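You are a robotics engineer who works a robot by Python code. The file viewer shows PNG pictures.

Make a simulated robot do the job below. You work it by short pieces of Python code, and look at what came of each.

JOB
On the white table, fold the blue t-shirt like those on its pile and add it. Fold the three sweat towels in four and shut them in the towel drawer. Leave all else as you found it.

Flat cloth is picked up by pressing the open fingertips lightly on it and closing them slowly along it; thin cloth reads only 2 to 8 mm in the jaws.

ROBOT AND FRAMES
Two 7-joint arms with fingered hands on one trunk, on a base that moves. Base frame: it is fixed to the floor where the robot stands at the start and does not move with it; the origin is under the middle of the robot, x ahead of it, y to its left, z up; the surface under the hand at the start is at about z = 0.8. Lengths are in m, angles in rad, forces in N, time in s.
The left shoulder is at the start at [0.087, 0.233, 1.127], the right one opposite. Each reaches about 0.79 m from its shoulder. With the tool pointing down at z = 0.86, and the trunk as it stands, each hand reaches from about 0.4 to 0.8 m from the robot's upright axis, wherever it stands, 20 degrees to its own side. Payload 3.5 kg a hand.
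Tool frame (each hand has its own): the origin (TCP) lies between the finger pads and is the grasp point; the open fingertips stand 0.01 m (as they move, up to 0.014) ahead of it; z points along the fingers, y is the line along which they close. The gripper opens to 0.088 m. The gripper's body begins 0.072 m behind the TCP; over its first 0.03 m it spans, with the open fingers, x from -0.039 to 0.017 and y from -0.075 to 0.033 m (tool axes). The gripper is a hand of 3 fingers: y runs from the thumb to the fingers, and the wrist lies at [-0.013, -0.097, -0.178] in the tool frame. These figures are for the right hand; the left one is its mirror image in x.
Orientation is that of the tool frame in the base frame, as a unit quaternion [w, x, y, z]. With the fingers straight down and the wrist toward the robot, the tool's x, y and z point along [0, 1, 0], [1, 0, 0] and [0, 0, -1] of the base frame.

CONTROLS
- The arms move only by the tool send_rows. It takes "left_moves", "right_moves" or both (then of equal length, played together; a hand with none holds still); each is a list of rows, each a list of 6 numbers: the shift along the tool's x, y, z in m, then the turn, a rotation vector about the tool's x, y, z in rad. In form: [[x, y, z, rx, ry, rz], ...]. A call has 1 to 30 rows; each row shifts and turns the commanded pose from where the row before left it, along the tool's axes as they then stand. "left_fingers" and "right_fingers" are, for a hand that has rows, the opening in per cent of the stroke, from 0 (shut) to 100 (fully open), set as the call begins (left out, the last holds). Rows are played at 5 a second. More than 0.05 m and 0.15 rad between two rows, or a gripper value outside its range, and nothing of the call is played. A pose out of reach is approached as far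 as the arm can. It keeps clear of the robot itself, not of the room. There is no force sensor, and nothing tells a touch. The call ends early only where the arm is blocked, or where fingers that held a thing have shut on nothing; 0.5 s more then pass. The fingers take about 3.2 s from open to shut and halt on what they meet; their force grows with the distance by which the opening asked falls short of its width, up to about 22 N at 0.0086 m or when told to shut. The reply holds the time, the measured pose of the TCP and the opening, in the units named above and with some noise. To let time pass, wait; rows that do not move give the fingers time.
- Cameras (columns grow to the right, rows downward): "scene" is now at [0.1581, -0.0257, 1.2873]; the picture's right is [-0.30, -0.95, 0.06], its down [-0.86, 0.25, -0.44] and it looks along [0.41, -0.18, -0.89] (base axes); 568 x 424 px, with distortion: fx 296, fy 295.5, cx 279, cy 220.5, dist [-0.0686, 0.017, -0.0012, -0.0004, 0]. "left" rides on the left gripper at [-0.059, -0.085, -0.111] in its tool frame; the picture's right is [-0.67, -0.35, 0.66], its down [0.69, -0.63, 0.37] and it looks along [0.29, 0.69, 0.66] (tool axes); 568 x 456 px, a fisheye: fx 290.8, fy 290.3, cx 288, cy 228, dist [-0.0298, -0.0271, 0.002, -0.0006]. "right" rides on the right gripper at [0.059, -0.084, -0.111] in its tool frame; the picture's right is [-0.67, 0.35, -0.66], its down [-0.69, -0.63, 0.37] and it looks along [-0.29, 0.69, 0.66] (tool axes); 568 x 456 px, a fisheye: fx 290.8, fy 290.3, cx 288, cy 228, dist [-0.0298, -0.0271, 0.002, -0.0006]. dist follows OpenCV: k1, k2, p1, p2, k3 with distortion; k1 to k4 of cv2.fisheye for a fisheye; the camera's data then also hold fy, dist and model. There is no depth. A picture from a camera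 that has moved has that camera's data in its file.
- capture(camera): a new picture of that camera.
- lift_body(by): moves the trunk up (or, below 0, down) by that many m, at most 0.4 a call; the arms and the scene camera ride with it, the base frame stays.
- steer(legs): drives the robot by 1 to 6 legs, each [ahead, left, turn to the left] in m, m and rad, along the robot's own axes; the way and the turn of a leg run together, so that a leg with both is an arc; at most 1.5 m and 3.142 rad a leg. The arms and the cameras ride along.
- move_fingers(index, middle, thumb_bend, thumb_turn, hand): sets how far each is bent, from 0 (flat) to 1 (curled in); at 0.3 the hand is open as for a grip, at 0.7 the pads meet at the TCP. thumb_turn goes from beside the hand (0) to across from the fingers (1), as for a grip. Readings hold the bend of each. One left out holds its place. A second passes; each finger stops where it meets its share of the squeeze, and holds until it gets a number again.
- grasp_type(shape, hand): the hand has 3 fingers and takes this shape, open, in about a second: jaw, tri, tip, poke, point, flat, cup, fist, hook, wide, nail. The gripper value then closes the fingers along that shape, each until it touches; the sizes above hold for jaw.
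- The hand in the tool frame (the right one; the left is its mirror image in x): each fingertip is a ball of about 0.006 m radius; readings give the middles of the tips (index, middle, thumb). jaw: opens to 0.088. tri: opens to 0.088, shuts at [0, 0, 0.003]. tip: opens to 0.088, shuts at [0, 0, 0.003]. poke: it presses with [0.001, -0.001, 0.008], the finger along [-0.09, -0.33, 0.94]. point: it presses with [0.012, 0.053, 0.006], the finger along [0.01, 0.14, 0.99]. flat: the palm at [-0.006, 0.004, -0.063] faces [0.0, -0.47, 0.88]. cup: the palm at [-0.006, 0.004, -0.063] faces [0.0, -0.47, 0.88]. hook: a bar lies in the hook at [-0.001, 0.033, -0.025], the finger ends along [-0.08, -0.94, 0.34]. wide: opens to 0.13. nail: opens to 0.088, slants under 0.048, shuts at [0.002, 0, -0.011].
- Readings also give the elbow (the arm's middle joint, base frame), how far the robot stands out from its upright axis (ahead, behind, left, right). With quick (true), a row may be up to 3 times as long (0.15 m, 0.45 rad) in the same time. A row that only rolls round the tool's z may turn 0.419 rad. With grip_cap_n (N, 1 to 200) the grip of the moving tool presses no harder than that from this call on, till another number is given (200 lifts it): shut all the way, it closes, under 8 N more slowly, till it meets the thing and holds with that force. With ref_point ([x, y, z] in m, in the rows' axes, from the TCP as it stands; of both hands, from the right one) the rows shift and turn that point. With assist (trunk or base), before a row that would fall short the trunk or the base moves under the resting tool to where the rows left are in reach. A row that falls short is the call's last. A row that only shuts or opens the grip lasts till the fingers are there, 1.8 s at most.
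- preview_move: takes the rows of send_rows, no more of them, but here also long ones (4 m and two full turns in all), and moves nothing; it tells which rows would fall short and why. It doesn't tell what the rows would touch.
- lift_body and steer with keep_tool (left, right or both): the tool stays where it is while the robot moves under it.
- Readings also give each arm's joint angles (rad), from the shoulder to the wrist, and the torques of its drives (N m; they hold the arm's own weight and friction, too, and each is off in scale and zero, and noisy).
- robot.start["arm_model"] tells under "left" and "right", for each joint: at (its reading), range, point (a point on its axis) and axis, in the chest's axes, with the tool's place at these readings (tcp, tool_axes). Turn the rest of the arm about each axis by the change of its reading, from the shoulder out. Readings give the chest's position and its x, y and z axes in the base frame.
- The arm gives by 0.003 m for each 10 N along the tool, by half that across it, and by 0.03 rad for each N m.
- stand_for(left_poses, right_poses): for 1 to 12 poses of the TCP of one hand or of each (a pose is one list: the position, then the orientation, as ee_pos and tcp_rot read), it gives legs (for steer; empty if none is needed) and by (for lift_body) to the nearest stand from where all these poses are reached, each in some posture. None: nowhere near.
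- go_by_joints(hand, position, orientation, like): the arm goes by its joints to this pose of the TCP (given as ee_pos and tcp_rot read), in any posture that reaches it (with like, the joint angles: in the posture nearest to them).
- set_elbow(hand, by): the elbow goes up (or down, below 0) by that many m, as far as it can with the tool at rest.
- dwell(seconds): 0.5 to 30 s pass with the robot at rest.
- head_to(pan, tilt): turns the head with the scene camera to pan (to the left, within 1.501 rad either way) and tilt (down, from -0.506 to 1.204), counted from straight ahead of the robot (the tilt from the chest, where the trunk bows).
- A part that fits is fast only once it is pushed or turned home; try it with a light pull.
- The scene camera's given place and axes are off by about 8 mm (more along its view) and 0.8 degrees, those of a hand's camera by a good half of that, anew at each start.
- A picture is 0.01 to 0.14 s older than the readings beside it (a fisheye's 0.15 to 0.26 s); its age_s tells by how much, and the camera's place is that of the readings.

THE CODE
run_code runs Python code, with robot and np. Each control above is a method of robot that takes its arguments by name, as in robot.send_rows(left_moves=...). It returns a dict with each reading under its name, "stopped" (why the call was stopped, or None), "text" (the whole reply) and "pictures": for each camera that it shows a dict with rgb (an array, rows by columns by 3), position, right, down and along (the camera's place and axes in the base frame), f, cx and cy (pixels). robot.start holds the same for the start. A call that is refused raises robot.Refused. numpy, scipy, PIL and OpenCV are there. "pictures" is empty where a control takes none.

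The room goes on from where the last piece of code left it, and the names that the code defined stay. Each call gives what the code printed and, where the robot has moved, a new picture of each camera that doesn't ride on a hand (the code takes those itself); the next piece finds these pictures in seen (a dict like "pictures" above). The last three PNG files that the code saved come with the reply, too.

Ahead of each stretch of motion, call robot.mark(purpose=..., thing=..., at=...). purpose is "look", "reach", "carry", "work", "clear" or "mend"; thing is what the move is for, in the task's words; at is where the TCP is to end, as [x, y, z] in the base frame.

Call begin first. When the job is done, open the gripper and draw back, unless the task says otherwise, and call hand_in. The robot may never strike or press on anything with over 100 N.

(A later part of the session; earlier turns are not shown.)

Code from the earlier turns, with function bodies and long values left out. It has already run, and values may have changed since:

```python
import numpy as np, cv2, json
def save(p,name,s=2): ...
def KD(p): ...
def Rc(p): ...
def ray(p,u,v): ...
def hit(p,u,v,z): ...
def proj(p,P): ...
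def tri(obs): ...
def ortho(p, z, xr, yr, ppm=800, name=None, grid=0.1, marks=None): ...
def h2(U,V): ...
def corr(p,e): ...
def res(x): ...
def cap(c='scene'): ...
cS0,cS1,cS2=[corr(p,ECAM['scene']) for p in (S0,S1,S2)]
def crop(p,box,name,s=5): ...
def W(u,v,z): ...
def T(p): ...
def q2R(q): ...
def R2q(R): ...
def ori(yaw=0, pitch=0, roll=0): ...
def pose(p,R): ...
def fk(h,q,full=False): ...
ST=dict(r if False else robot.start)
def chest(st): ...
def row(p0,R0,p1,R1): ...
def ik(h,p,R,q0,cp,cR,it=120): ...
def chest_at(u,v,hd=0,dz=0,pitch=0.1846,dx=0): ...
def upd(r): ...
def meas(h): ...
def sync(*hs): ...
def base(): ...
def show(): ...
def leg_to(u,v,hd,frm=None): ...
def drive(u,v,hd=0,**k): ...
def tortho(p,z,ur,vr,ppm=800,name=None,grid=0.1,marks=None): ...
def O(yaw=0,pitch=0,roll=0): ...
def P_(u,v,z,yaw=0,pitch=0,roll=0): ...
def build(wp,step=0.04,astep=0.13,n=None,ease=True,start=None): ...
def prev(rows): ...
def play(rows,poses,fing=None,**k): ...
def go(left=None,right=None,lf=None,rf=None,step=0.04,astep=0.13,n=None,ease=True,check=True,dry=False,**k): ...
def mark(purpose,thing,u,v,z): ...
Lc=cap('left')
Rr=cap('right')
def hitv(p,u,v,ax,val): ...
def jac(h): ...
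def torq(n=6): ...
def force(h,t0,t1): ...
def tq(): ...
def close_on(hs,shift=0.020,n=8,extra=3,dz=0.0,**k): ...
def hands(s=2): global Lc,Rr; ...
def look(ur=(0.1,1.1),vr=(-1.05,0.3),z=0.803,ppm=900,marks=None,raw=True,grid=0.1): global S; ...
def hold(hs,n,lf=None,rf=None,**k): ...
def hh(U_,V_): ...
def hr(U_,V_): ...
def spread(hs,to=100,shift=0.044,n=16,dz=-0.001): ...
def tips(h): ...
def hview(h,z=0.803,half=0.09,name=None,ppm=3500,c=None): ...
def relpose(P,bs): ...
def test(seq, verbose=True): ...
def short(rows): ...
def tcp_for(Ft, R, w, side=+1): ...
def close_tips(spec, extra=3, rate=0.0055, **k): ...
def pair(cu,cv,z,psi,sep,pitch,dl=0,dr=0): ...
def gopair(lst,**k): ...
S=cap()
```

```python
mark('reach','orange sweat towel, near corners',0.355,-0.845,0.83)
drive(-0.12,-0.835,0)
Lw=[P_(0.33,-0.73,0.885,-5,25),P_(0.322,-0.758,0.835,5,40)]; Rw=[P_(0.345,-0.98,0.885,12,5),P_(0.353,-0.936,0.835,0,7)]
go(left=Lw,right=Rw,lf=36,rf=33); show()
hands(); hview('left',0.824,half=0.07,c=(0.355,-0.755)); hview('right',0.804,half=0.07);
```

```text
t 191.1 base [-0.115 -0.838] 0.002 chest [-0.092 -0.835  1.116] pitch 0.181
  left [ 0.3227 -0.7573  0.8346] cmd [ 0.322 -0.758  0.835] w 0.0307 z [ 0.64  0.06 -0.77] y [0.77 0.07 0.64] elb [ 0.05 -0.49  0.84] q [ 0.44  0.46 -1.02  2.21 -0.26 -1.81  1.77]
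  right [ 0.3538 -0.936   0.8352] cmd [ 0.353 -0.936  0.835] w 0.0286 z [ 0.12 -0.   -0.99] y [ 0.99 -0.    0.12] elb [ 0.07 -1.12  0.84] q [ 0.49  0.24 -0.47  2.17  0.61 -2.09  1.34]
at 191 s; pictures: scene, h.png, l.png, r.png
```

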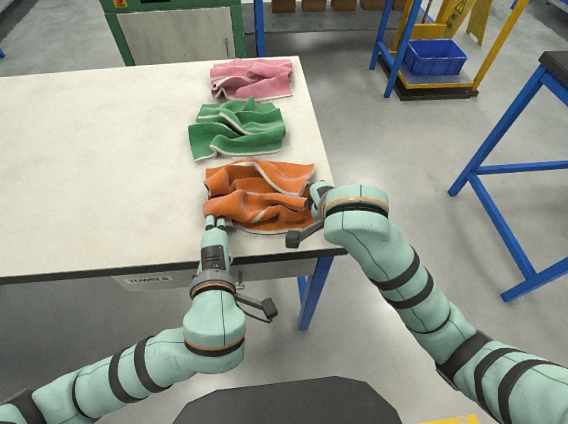

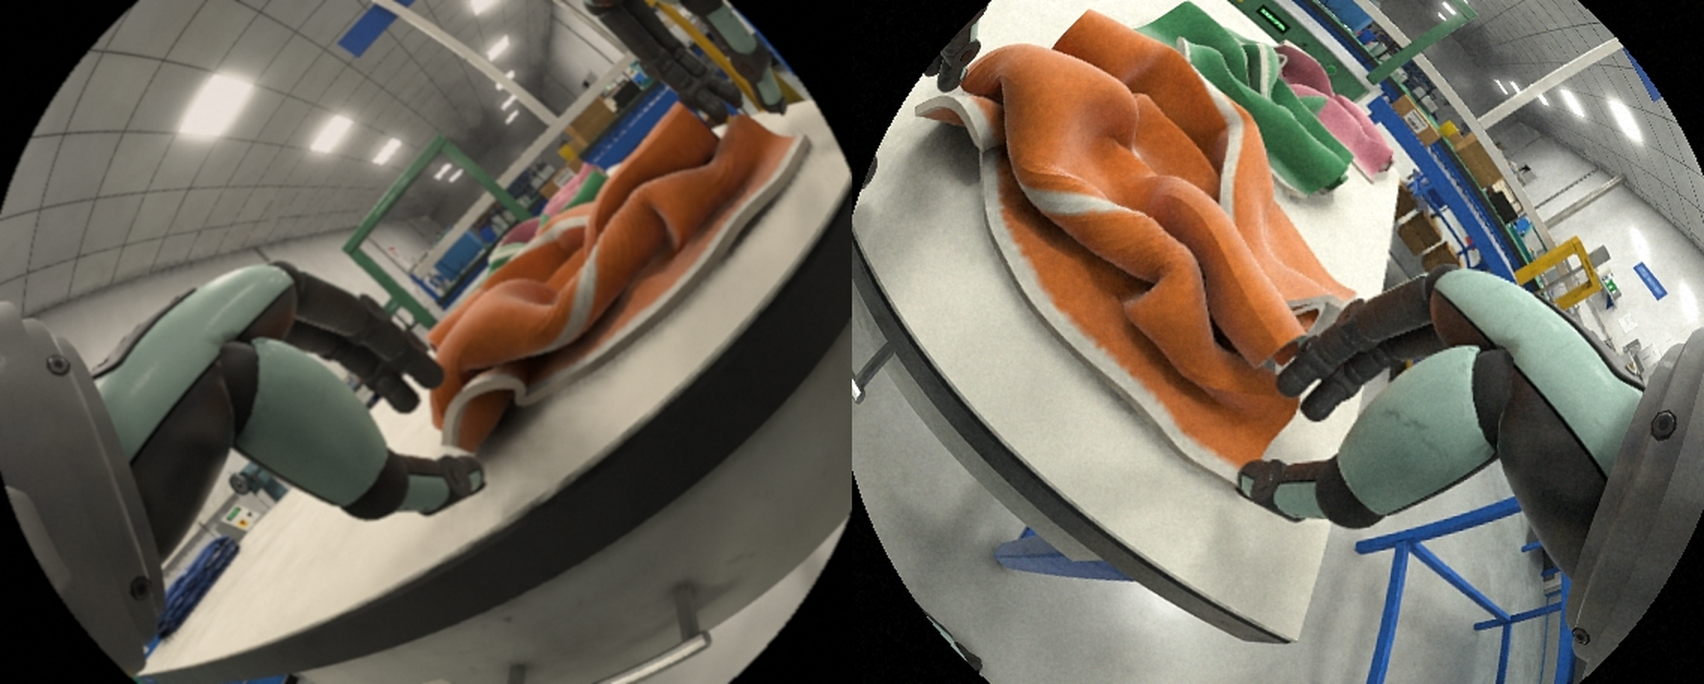

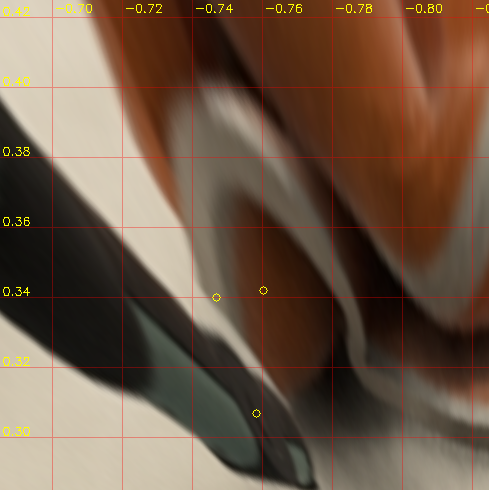

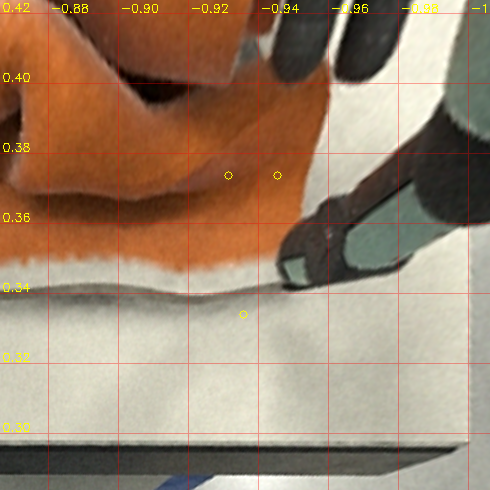

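```python
sync(); t0=tq()
go(left=[P_(0.338,-0.758,0.8265,5,40),P_(0.367,-0.756,0.8262,5,40)],right=[P_(0.356,-0.934,0.820,0,6),P_(0.356,-0.934,0.8092,0,6)],n=4,check=False)
print({h:force(h,t0,tq()).round(1) for h in t0},tips('left'),tips('right'))
close_on(['left','right'],shift={'left':0.0,'right':-0.006},n=5,extra=3,dz=-0.001,grip_cap_n=14)
print({h:force(h,t0,tq()).round(1) for h in t0},ST['left_fingertips'],ST['right_fingertips'])
mark('carry','orange sweat towel, lift to straighten',0.35,-0.84,0.87)
go(left=[P_(0.352,-0.742,0.868,3,36)],right=[P_(0.35,-0.945,0.86,0,14)],n=4); show(); print(ST['left_fingertips'],ST['right_fingertips'])
hands()
```

```text
{'left': array([-3.8,  0.9,  0.3]), 'right': array([-0.9, -0.3,  9.8])} [array([ 0.3856, -0.7594,  0.8375]), array([ 0.3837, -0.746 ,  0.8376]), array([ 0.3507, -0.7574,  0.81  ])] [array([ 0.3753, -0.9288,  0.8124]), array([ 0.3755, -0.9426,  0.812 ]), array([ 0.3362, -0.9334,  0.8092])]
{'left': array([-1.8,  0.4, -0.4]), 'right': array([ 0.8, -0.5,  8.1])} [[-0.0067, 0.0013, 0.0029], [0.01, 0.0028, 0.004], [-0.0003, -0.0102, 0.0049]] [[0.0053, -0.0024, 0.0015], [-0.0084, -0.0011, 0.0021], [-0.0008, -0.0052, 0.0014]]
t 196.6 base [-0.115 -0.838] 0.002 chest [-0.091 -0.835  1.116] pitch 0.181
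  left [ 0.3523 -0.7422  0.8677] cmd [ 0.352 -0.742  0.868] w 0.0 z [ 0.59  0.03 -0.8 ] y [0.8  0.04 0.59] elb [ 0.08 -0.48  0.86] q [ 0.53  0.51 -0.88  2.28 -0.01 -1.82  1.68]
  right [ 0.35   -0.9451  0.8603] cmd [ 0.35  -0.945  0.86 ] w 0.0 z [ 0.24 -0.01 -0.97] y [0.97 0.   0.24] elb [ 0.07 -1.13  0.84] q [ 0.48  0.3  -0.5   2.28  0.54 -2.06  1.34]
[[-0.006, 0.0019, 0.0031], [0.0083, 0.0028, 0.0025], [-0.0003, -0.0102, 0.0049]] [[0.0061, -0.0033, 0.0027], [-0.0088, 0.0002, 0.0033], [-0.0026, -0.0029, -0.0002]]
at 197 s; pictures: scene, h.png
```

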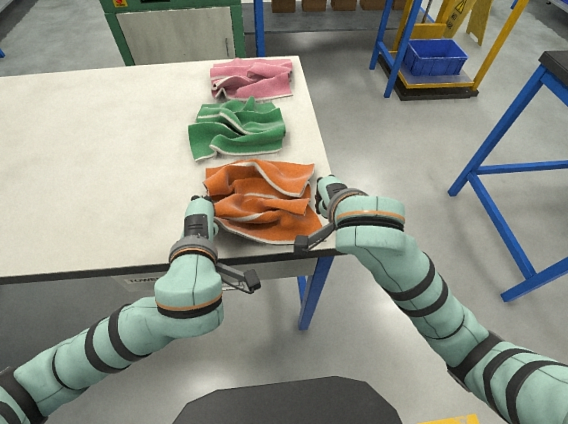

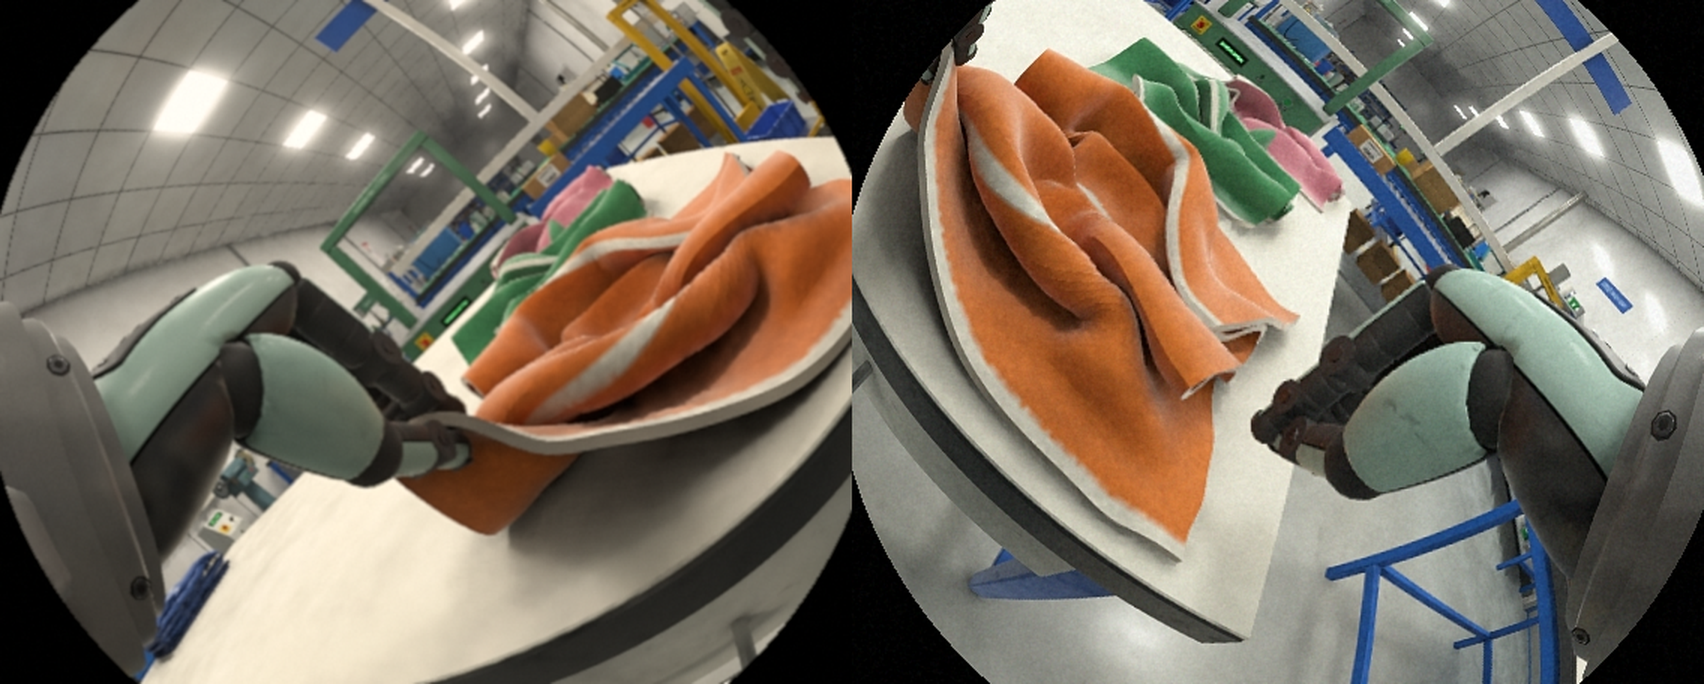

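```python
hview('right',0.805,half=0.08,c=(0.35,-0.92));
```

```text
at 197 s; pictures: r.png
```

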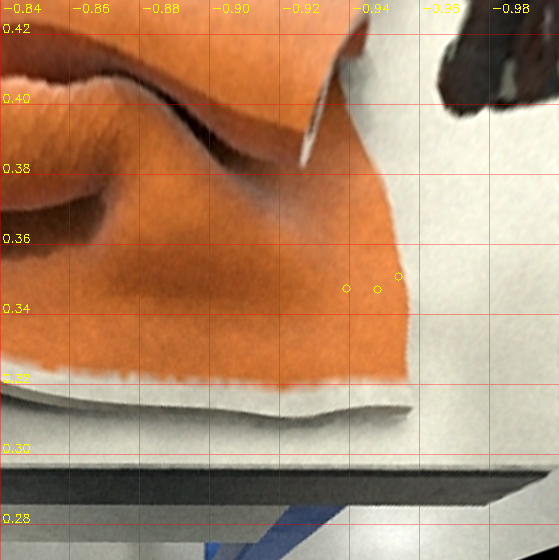

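```python
mark('mend','orange sweat towel, right corner slipped from the pinch',0.346,-0.939,0.812)
go(right=[P_(0.346,-0.939,0.828,0,1)],n=7,rf=45); sync('right'); t0=tq()
go(right=[P_(0.346,-0.939,0.8115,0,1)],n=3,check=False)
print(force('right',t0,tq()).round(1),ST['right_ee_pos'][2],tips('right'))
close_on(['right'],shift=0.0,n=7,extra=3,grip_cap_n=14)
print(force('right',t0,tq()).round(1),ST['right_fingertips'])
mark('carry','orange sweat towel, lift to straighten',0.35,-0.84,0.87)
go(right=[P_(0.346,-0.945,0.86,0,12)],n=4); show(); print(ST['right_fingertips'])
hands()
```

```text
[0.6 1.  3.4] 0.8127 [array([ 0.372 , -0.9344,  0.81  ]), array([ 0.3721, -0.9493,  0.8097]), array([ 0.3195, -0.9395,  0.8104])]
[-0.8 -0.5  5.4] [[0.0036, 0.0025, 0.003], [-0.0061, 0.0018, 0.0035], [0.0003, -0.0124, 0.0043]]
t 205.1 base [-0.115 -0.838] 0.002 chest [-0.091 -0.835  1.116] pitch 0.181
  left [ 0.3523 -0.7422  0.8674] cmd [ 0.352 -0.742  0.868] w 0.0 z [ 0.59  0.03 -0.8 ] y [0.8  0.05 0.6 ] elb [ 0.08 -0.48  0.86] q [ 0.53  0.51 -0.88  2.27 -0.01 -1.82  1.68]
  right [ 0.346  -0.9458  0.8597] cmd [ 0.346 -0.945  0.86 ] w 0.0 z [ 0.2   0.   -0.98] y [ 0.98 -0.    0.2 ] elb [ 0.08 -1.14  0.84] q [ 0.5   0.31 -0.5   2.28  0.62 -2.12  1.4 ]
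[[0.0036, 0.0025, 0.003], [-0.0065, 0.0018, 0.0043], [0.0003, -0.011, 0.003]]
at 205 s; pictures: scene, h.png
```

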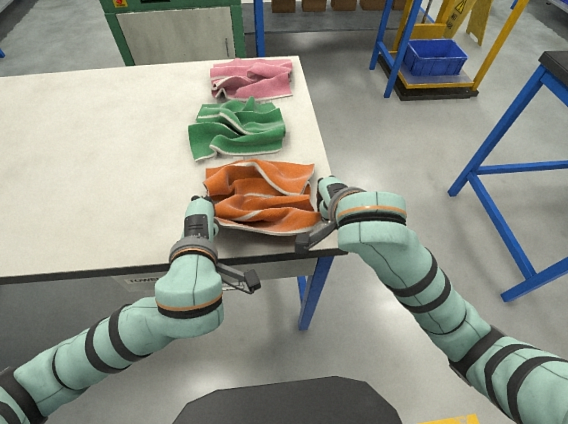

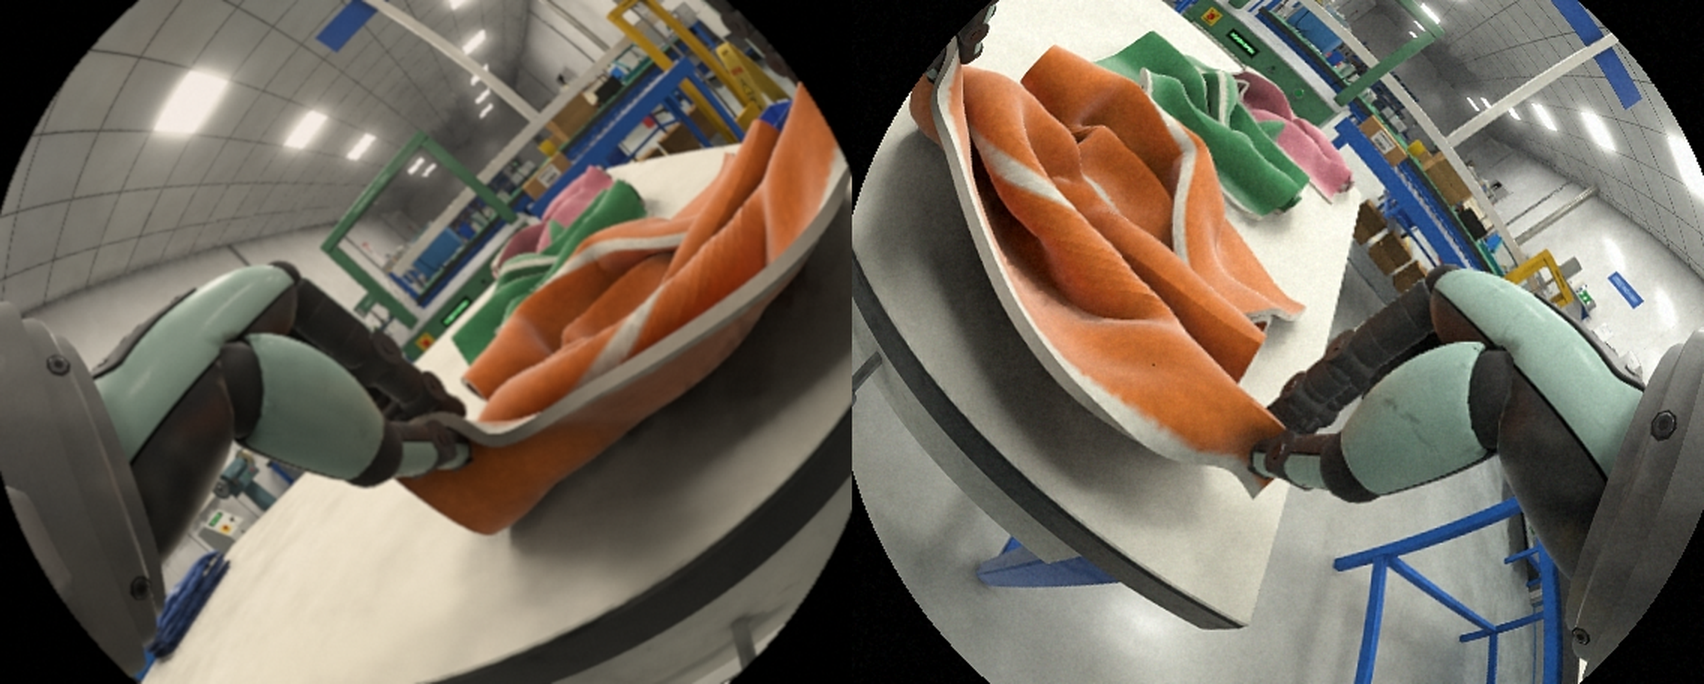

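```python
def gp(lst,**k):
    # (u,v,z,psi,sep,pitchL,pitchR)
    Ls=[];Rs=[]
    for a in lst:
        cu,cv,z,psi,sep,pl,pr=a[:7]; dl,dr=(a[7],a[8]) if len(a)>7 else (0,0)
        Ls.append(pair(cu,cv,z,psi,sep,pl,dl,dr)[0]); Rs.append(pair(cu,cv,z,psi,sep,pr,dl,dr)[1])
    return go(left=Ls,right=Rs,**k)
gp([(0.38,-0.84,0.98,0,0.21,25,8),(0.42,-0.835,1.15,0,0.212,18,5),(0.44,-0.83,1.33,0,0.212,18,10)],step=0.04); show()
upd(robot.head_to(pan=0.0,tilt=0.5))
hands(); S=cap(); save(S,'s.png')
```

```text
t 211.1 base [-0.115 -0.838] 0.002 chest [-0.09  -0.835  1.116] pitch 0.182
  left [ 0.4382 -0.7239  1.33  ] cmd [ 0.44  -0.724  1.33 ] w 0.0 z [ 0.32 -0.   -0.95] y [0.95 0.   0.32] elb [ 0.22 -0.51  1.28] q [ 2.08  0.86 -0.74  1.47  1.88 -2.28  1.71]
  right [ 0.4416 -0.9357  1.3291] cmd [ 0.44  -0.936  1.33 ] w 0.0 z [ 0.17 -0.   -0.99] y [0.99 0.   0.17] elb [ 0.21 -1.14  1.3 ] q [ 2.18  0.82 -0.86  1.27  2.04 -2.29  1.67]
at 213 s; pictures: scene, h.png, s.png
```

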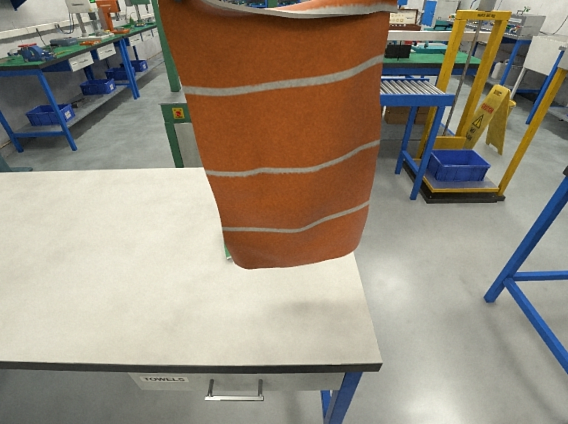

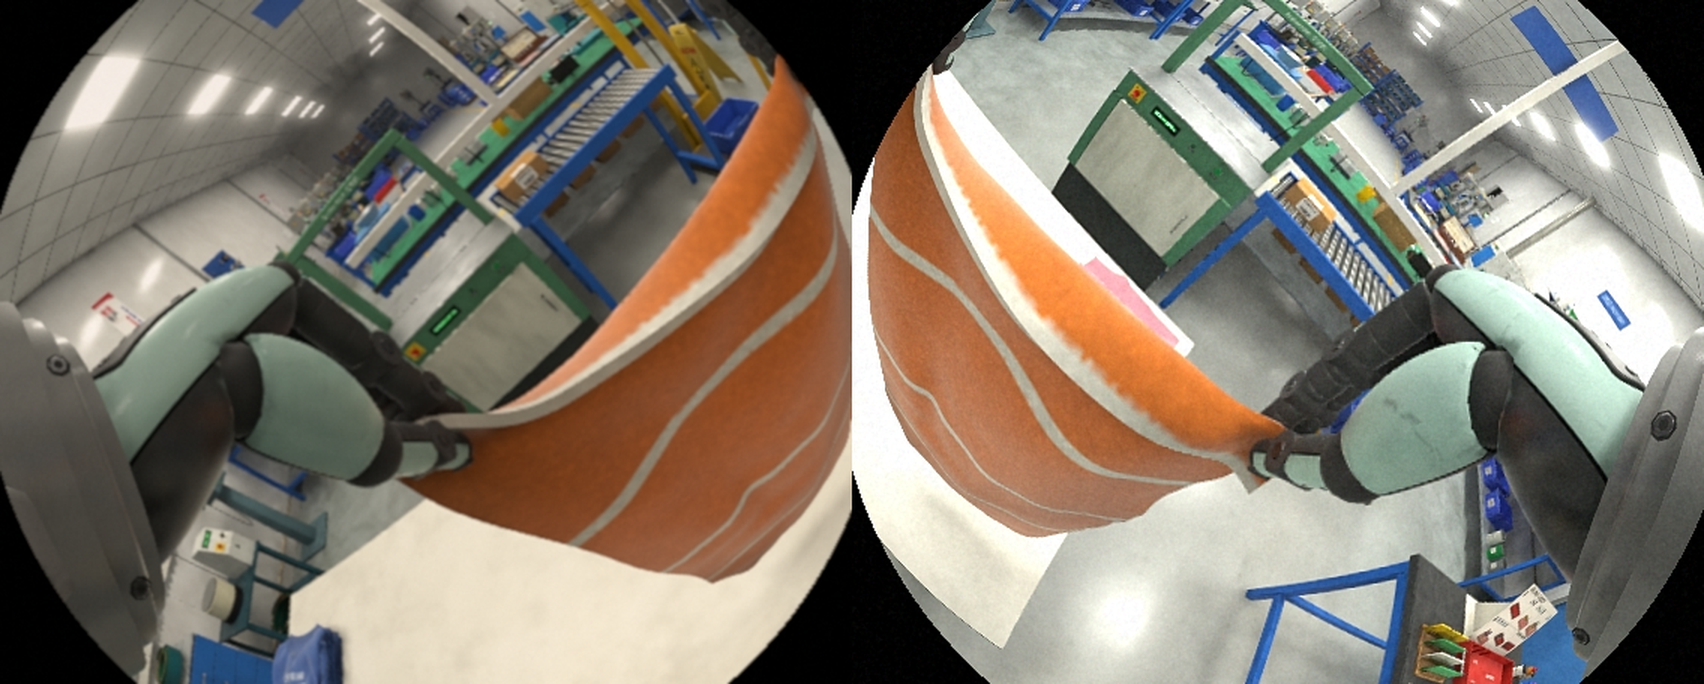

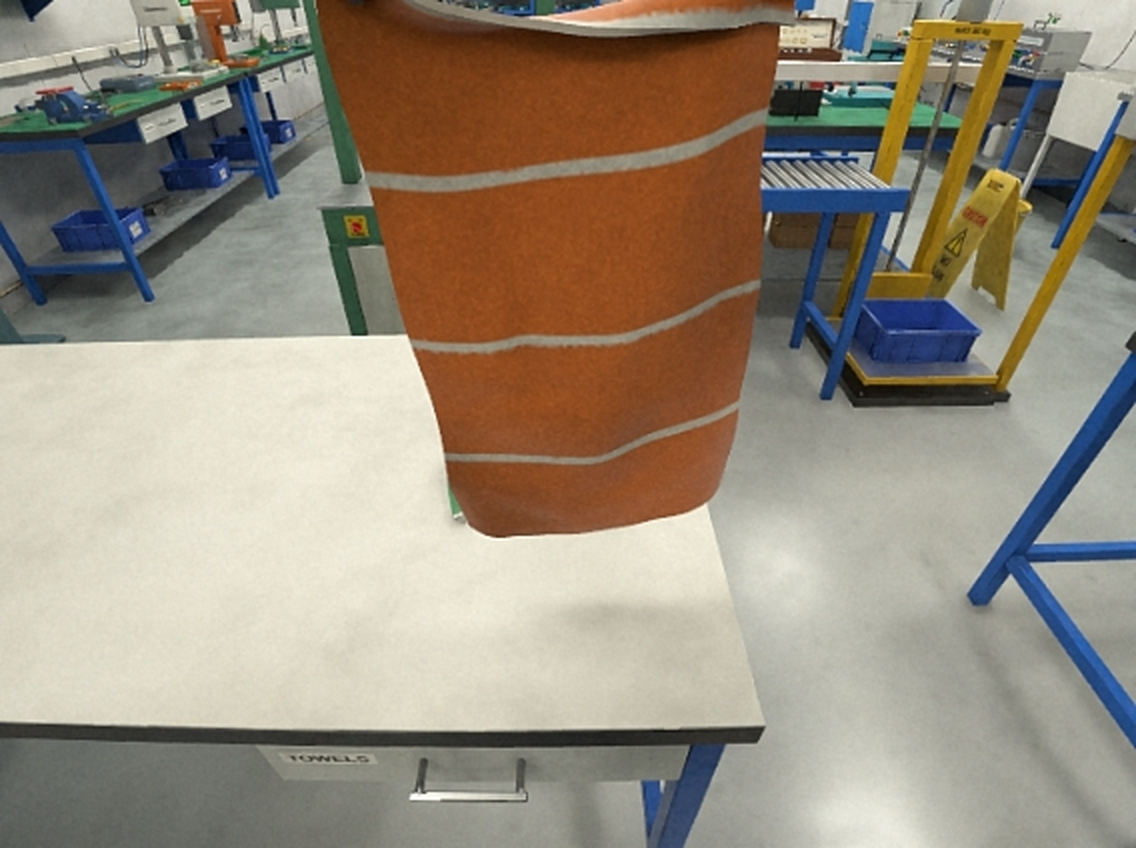

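```python
for nm,s_,o in [('s1 L',(367,180),(Lc,*hh(578,543))),('s2 L',(412,345),(Lc,*hh(668,573))),('s3 L',(447,457),(Lc,*hh(714,580))),('s1 R',(767,117),(Rr,*hr(1190,485))),('s2 R',(760,286),(Rr,*hr(1105,522))),('s3 R',(739,406),(Rr,*hr(1065,533)))]:
    X,e=tri([(S,*h2(*s_)),o]); print(nm,T(X).round(3),np.round(e,4))
for uv in [(490,537),(600,530),(712,500)]: print([hitv(S,*h2(*uv),0,uu).round(3) for uu in (0.44,0.47,0.5)])
print('handle',[hitv(S,*h2(*uv),0,0.255).round(3) for uv in [(410,797),(527,797)]],'front',[hitv(S,*h2(*uv),0,0.305).round(3) for uv in [(285,779),(682,781)]])
```

```text
s1 L [ 0.429 -0.714  1.228] [0.0005 0.0005]
s2 L [ 0.423 -0.723  1.119] [0.0001 0.0001]
s3 L [ 0.421 -0.735  1.018] [0.0007 0.0007]
s1 R [ 0.447 -0.949  1.255] [0.0009 0.0009]
s2 R [ 0.444 -0.957  1.149] [0.0073 0.0073]
s3 R [ 0.449 -0.96   1.043] [0.009 0.009]
[array([ 0.44 , -0.756,  0.9  ]), array([ 0.47 , -0.751,  0.866]), array([ 0.5  , -0.745,  0.832])]
[array([ 0.44 , -0.86 ,  0.907]), array([ 0.47 , -0.863,  0.874]), array([ 0.5  , -0.866,  0.841])]
[array([ 0.44 , -0.961,  0.944]), array([ 0.47 , -0.971,  0.914]), array([ 0.5  , -0.982,  0.884])]
handle [array([ 0.255, -0.689,  0.769]), array([ 0.255, -0.791,  0.768])] front [array([ 0.305, -0.528,  0.671]), array([ 0.305, -0.946,  0.661])]
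at 213 s; pictures: none, as the robot has not moved
```

```python
mark('carry','orange sweat towel, to the free middle of the table',0.27,-0.22,1.17)
drive(-0.125,-0.22,0)
def tw(u,vc,z,sep,pl,pr,off=(0,0),yl=0,yr=0):
    # off: how far the left hand leads the right one in (u,z)
    return P_(u+off[0]/2,vc+sep/2,z+off[1]/2,yl,pl),P_(u-off[0]/2,vc-sep/2,z-off[1]/2,yr,pr)
def gt(lst,**k):
    P=[tw(*a) for a in lst]; return go(left=[p[0] for p in P],right=[p[1] for p in P],**k)
VC=-0.22; SEP=0.214
gt([(0.30,VC,1.30,SEP,10,5,(0,0.024)),(0.255,VC,1.24,SEP,5,0,(0,0.024)),(0.255,VC,1.175,SEP,5,0,(0,0.024))],step=0.035); show()
upd(robot.head_to(pan=0.0,tilt=0.8))
hands(); S=cap(); save(S,'s.png')
```

```text
t 220.1 base [-0.129 -0.21 ] 0.0 chest [-0.102 -0.211  1.116] pitch 0.182
  left [ 0.2552 -0.1112  1.187 ] cmd [ 0.255 -0.113  1.187] w 0.0 z [ 0.08 -0.   -1.  ] y [1.   0.01 0.08] elb [0.16 0.18 1.3 ] q [ 2.17  1.15 -1.01  2.22  2.41 -2.21  2.36]
  right [ 0.255  -0.3252  1.1631] cmd [ 0.255 -0.327  1.163] w 0.0 z [-0.   -0.01 -1.  ] y [ 1.  0. -0.] elb [ 0.15 -0.62  1.29] q [ 2.14  1.21 -1.05  2.25  2.41 -2.13  2.27]
at 221 s; pictures: scene, h.png, s.png
```

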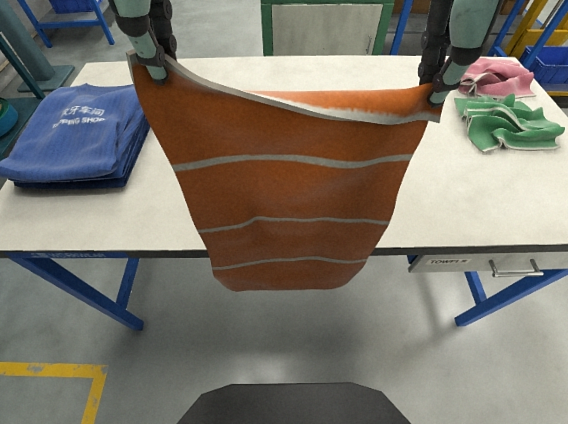

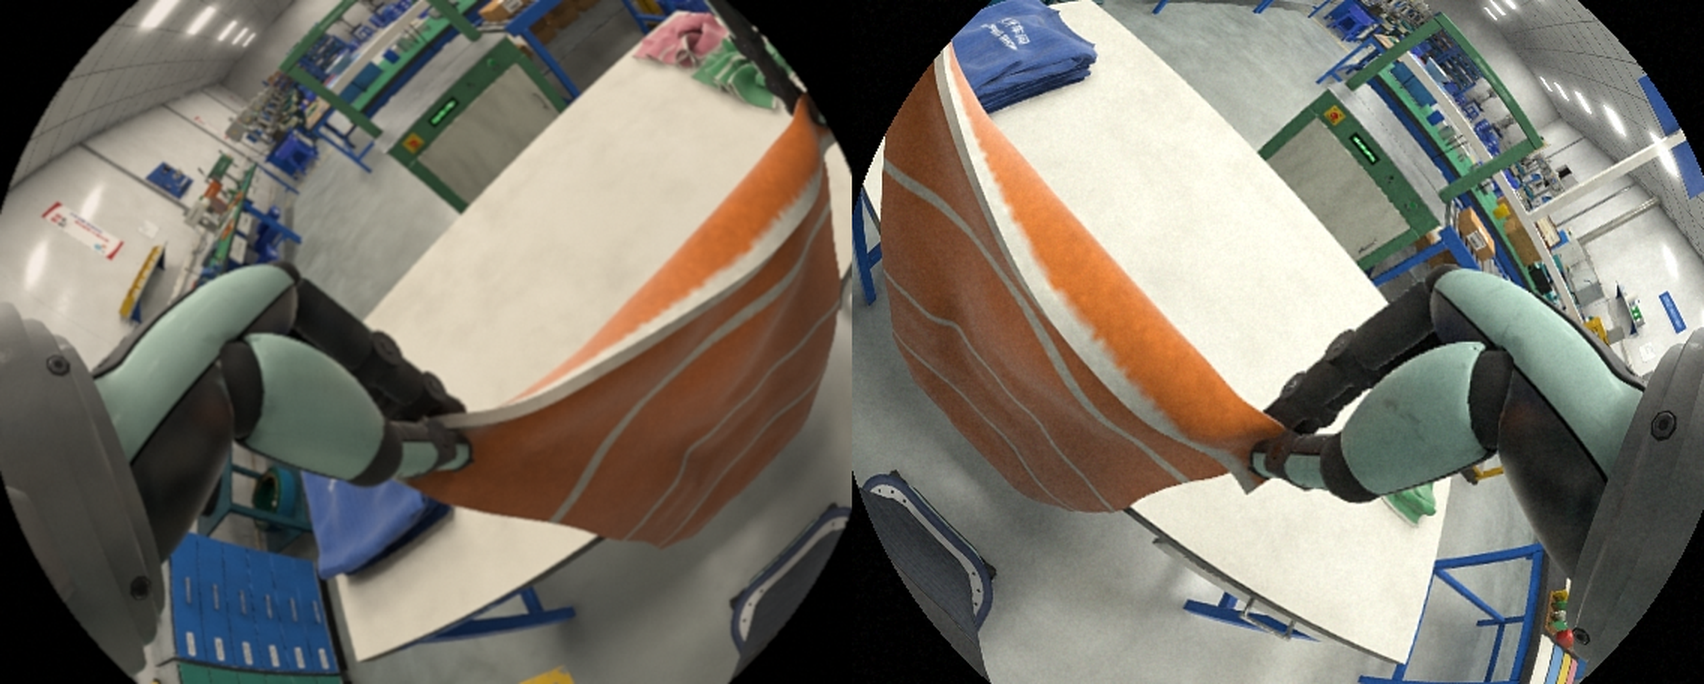

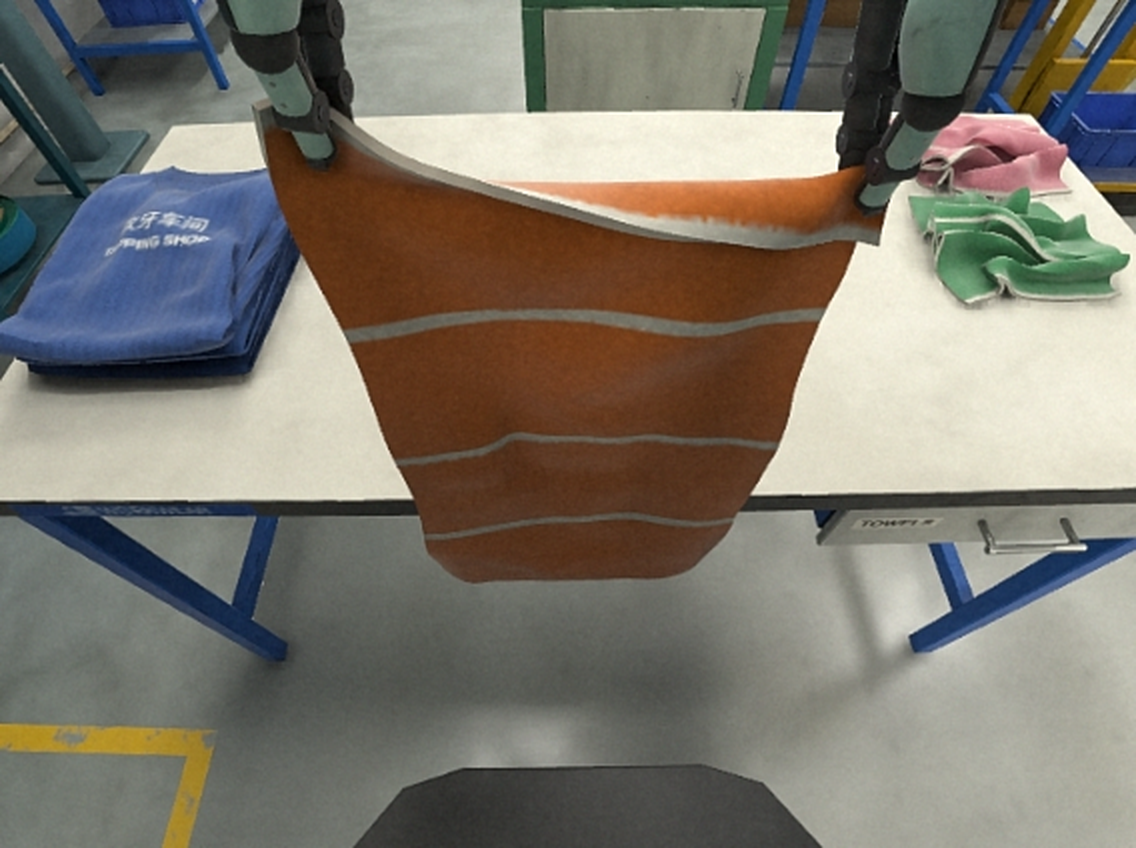

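```python
import inspect
show()
```

```text
t 221.4 base [-0.129 -0.21 ] 0.0 chest [-0.102 -0.211  1.116] pitch 0.182
  left [ 0.2554 -0.1111  1.187 ] cmd [ 0.255 -0.113  1.187] w 0.0 z [ 0.08 -0.   -1.  ] y [1.   0.01 0.08] elb [0.16 0.18 1.3 ] q [ 2.17  1.15 -1.01  2.22  2.41 -2.21  2.36]
  right [ 0.2552 -0.3253  1.1632] cmd [ 0.255 -0.327  1.163] w 0.0 z [-0.   -0.01 -1.  ] y [ 1.  0. -0.] elb [ 0.15 -0.62  1.29] q [ 2.14  1.21 -1.05  2.25  2.41 -2.13  2.27]
at 221 s; pictures: none, as the robot has not moved
```

```python
look(); hands()
print(ST['left_fingertips'],ST['right_fingertips'])
```

```text
[[-0.0058, 0.0013, 0.0036], [0.0092, 0.0018, 0.0028], [-0.0003, -0.0102, 0.0049]] [[0.0036, 0.0025, 0.003], [-0.0065, 0.0018, 0.0043], [0.0003, -0.011, 0.003]]
at 221 s; pictures: s.png, o.png, h.png
```

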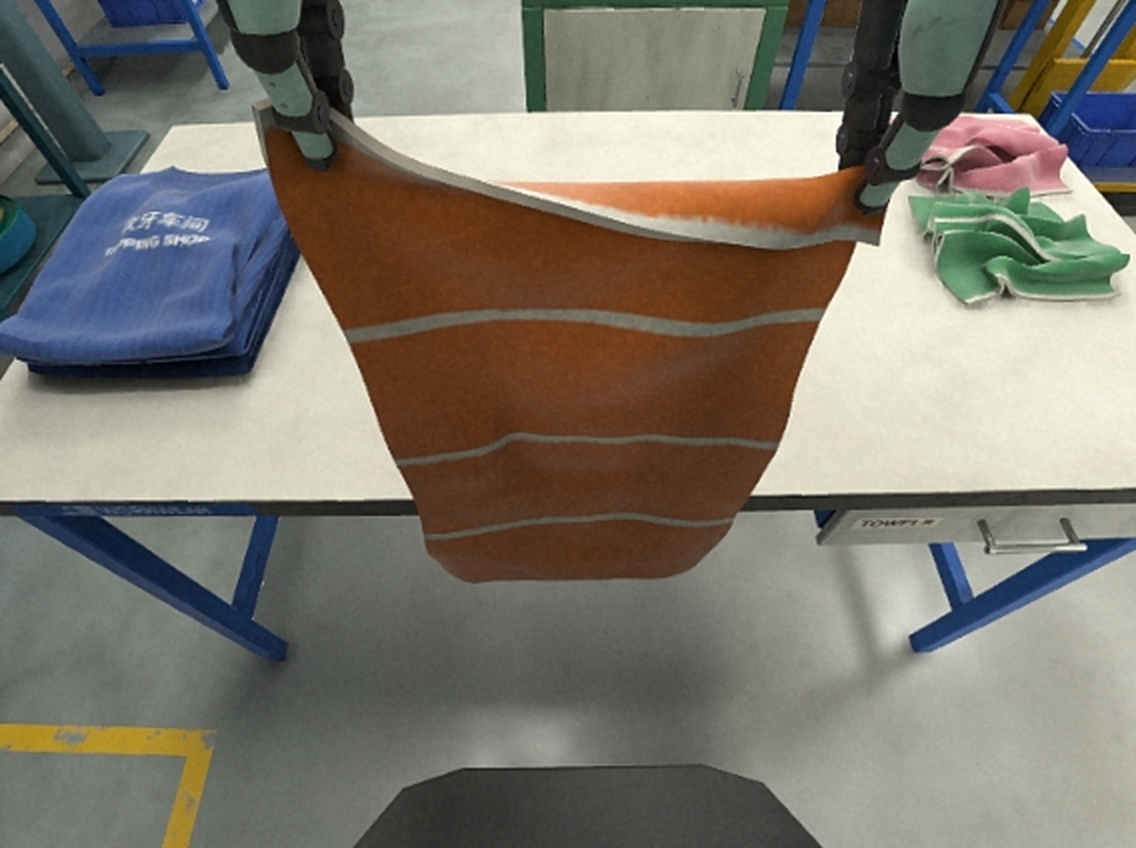

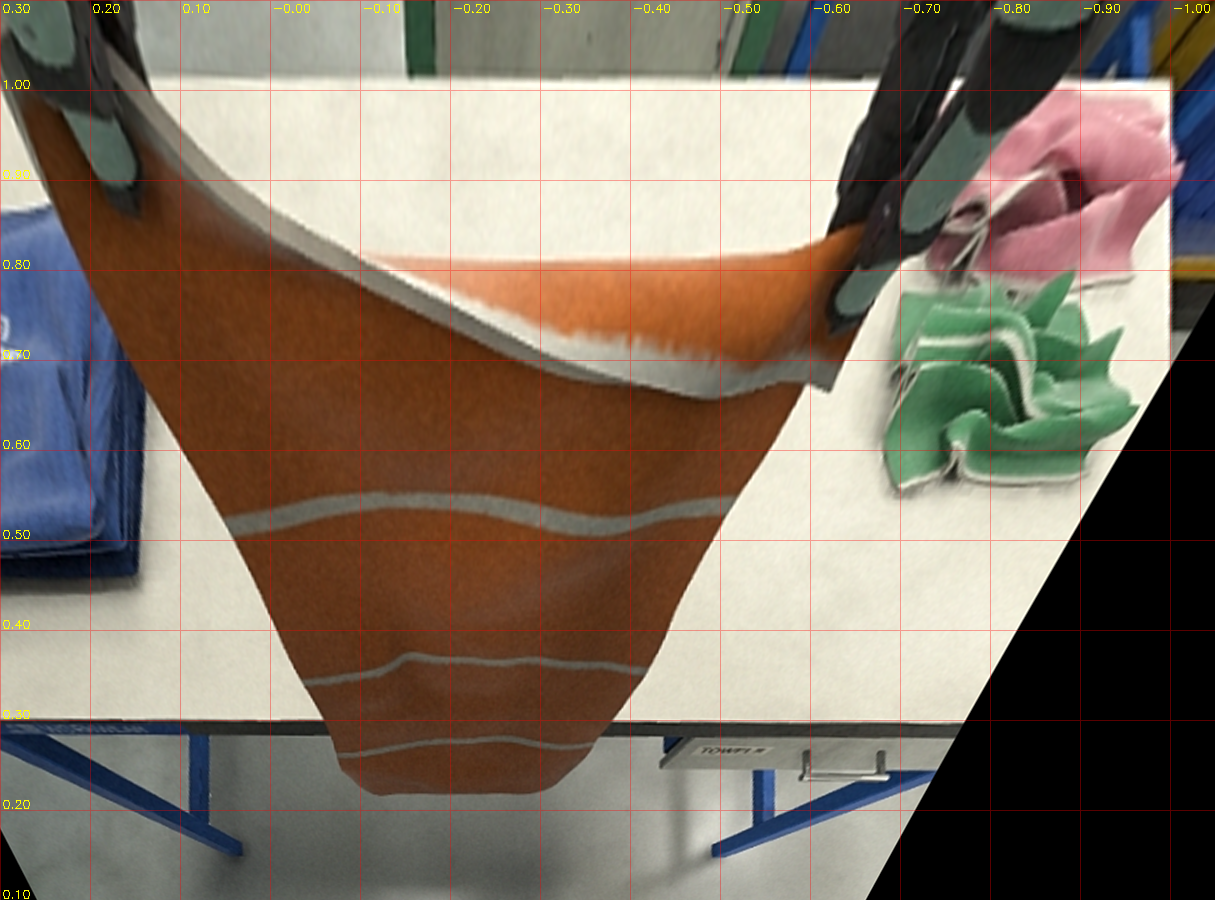

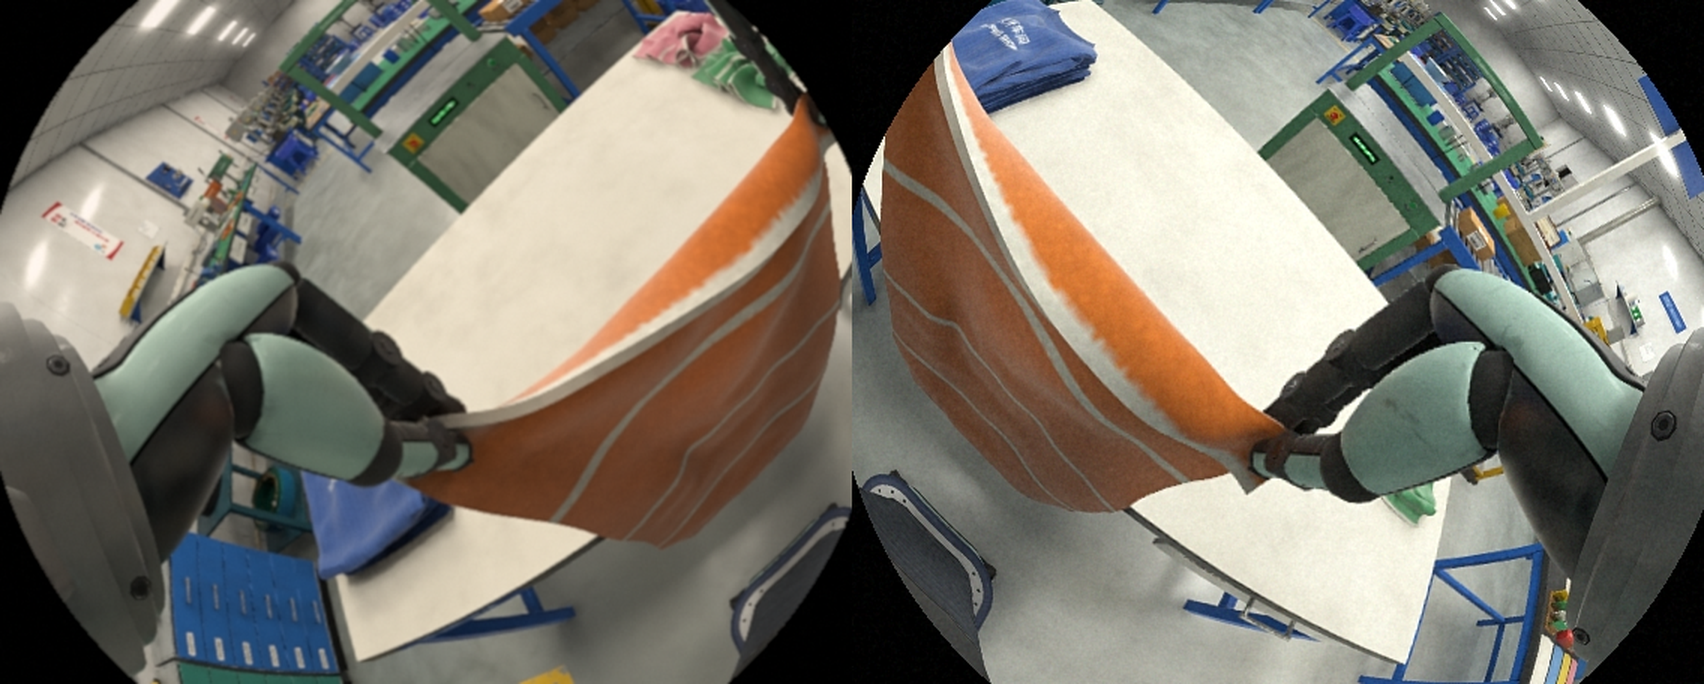

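```python
mark('work','orange towel',0.60,VC,1.01)
r=gt([(0.37,VC,1.175,SEP,3,0,(0,0.024)),(0.48,VC,1.135,SEP,3,0,(0,0.024)),(0.555,VC,1.07,SEP,3,0,(0,0.024)),(0.605,VC,1.01,SEP,5,0,(0,0.024))],step=0.025)
show(); look(ur=(0.2,0.9),vr=(-0.6,0.15),ppm=1300); hands()
print(ST['left_fingertips'],ST['right_fingertips'])
```

```text
t 226.2 base [-0.129 -0.21 ] 0.0 chest [-0.1   -0.211  1.116] pitch 0.184
  left [ 0.6062 -0.1108  1.0217] cmd [ 0.605 -0.113  1.022] w 0.0 z [ 0.08  0.   -1.  ] y [ 1.   -0.    0.08] elb [0.26 0.06 1.12] q [ 1.64  0.52 -0.87  0.94  1.27 -1.52  1.13]
  right [ 0.6059 -0.3251  0.9981] cmd [ 0.605 -0.327  0.998] w 0.0 z [ 0.  0. -1.] y [1. 0. 0.] elb [ 0.26 -0.48  1.12] q [ 1.64  0.54 -0.93  0.86  1.38 -1.49  1.07]
[[-0.0058, 0.0013, 0.0036], [0.0092, 0.0018, 0.0028], [-0.0003, -0.0102, 0.0049]] [[0.0036, 0.0025, 0.003], [-0.0065, 0.0018, 0.0043], [0.0003, -0.011, 0.003]]
at 226 s; pictures: scene, s.png, o.png, h.png
```

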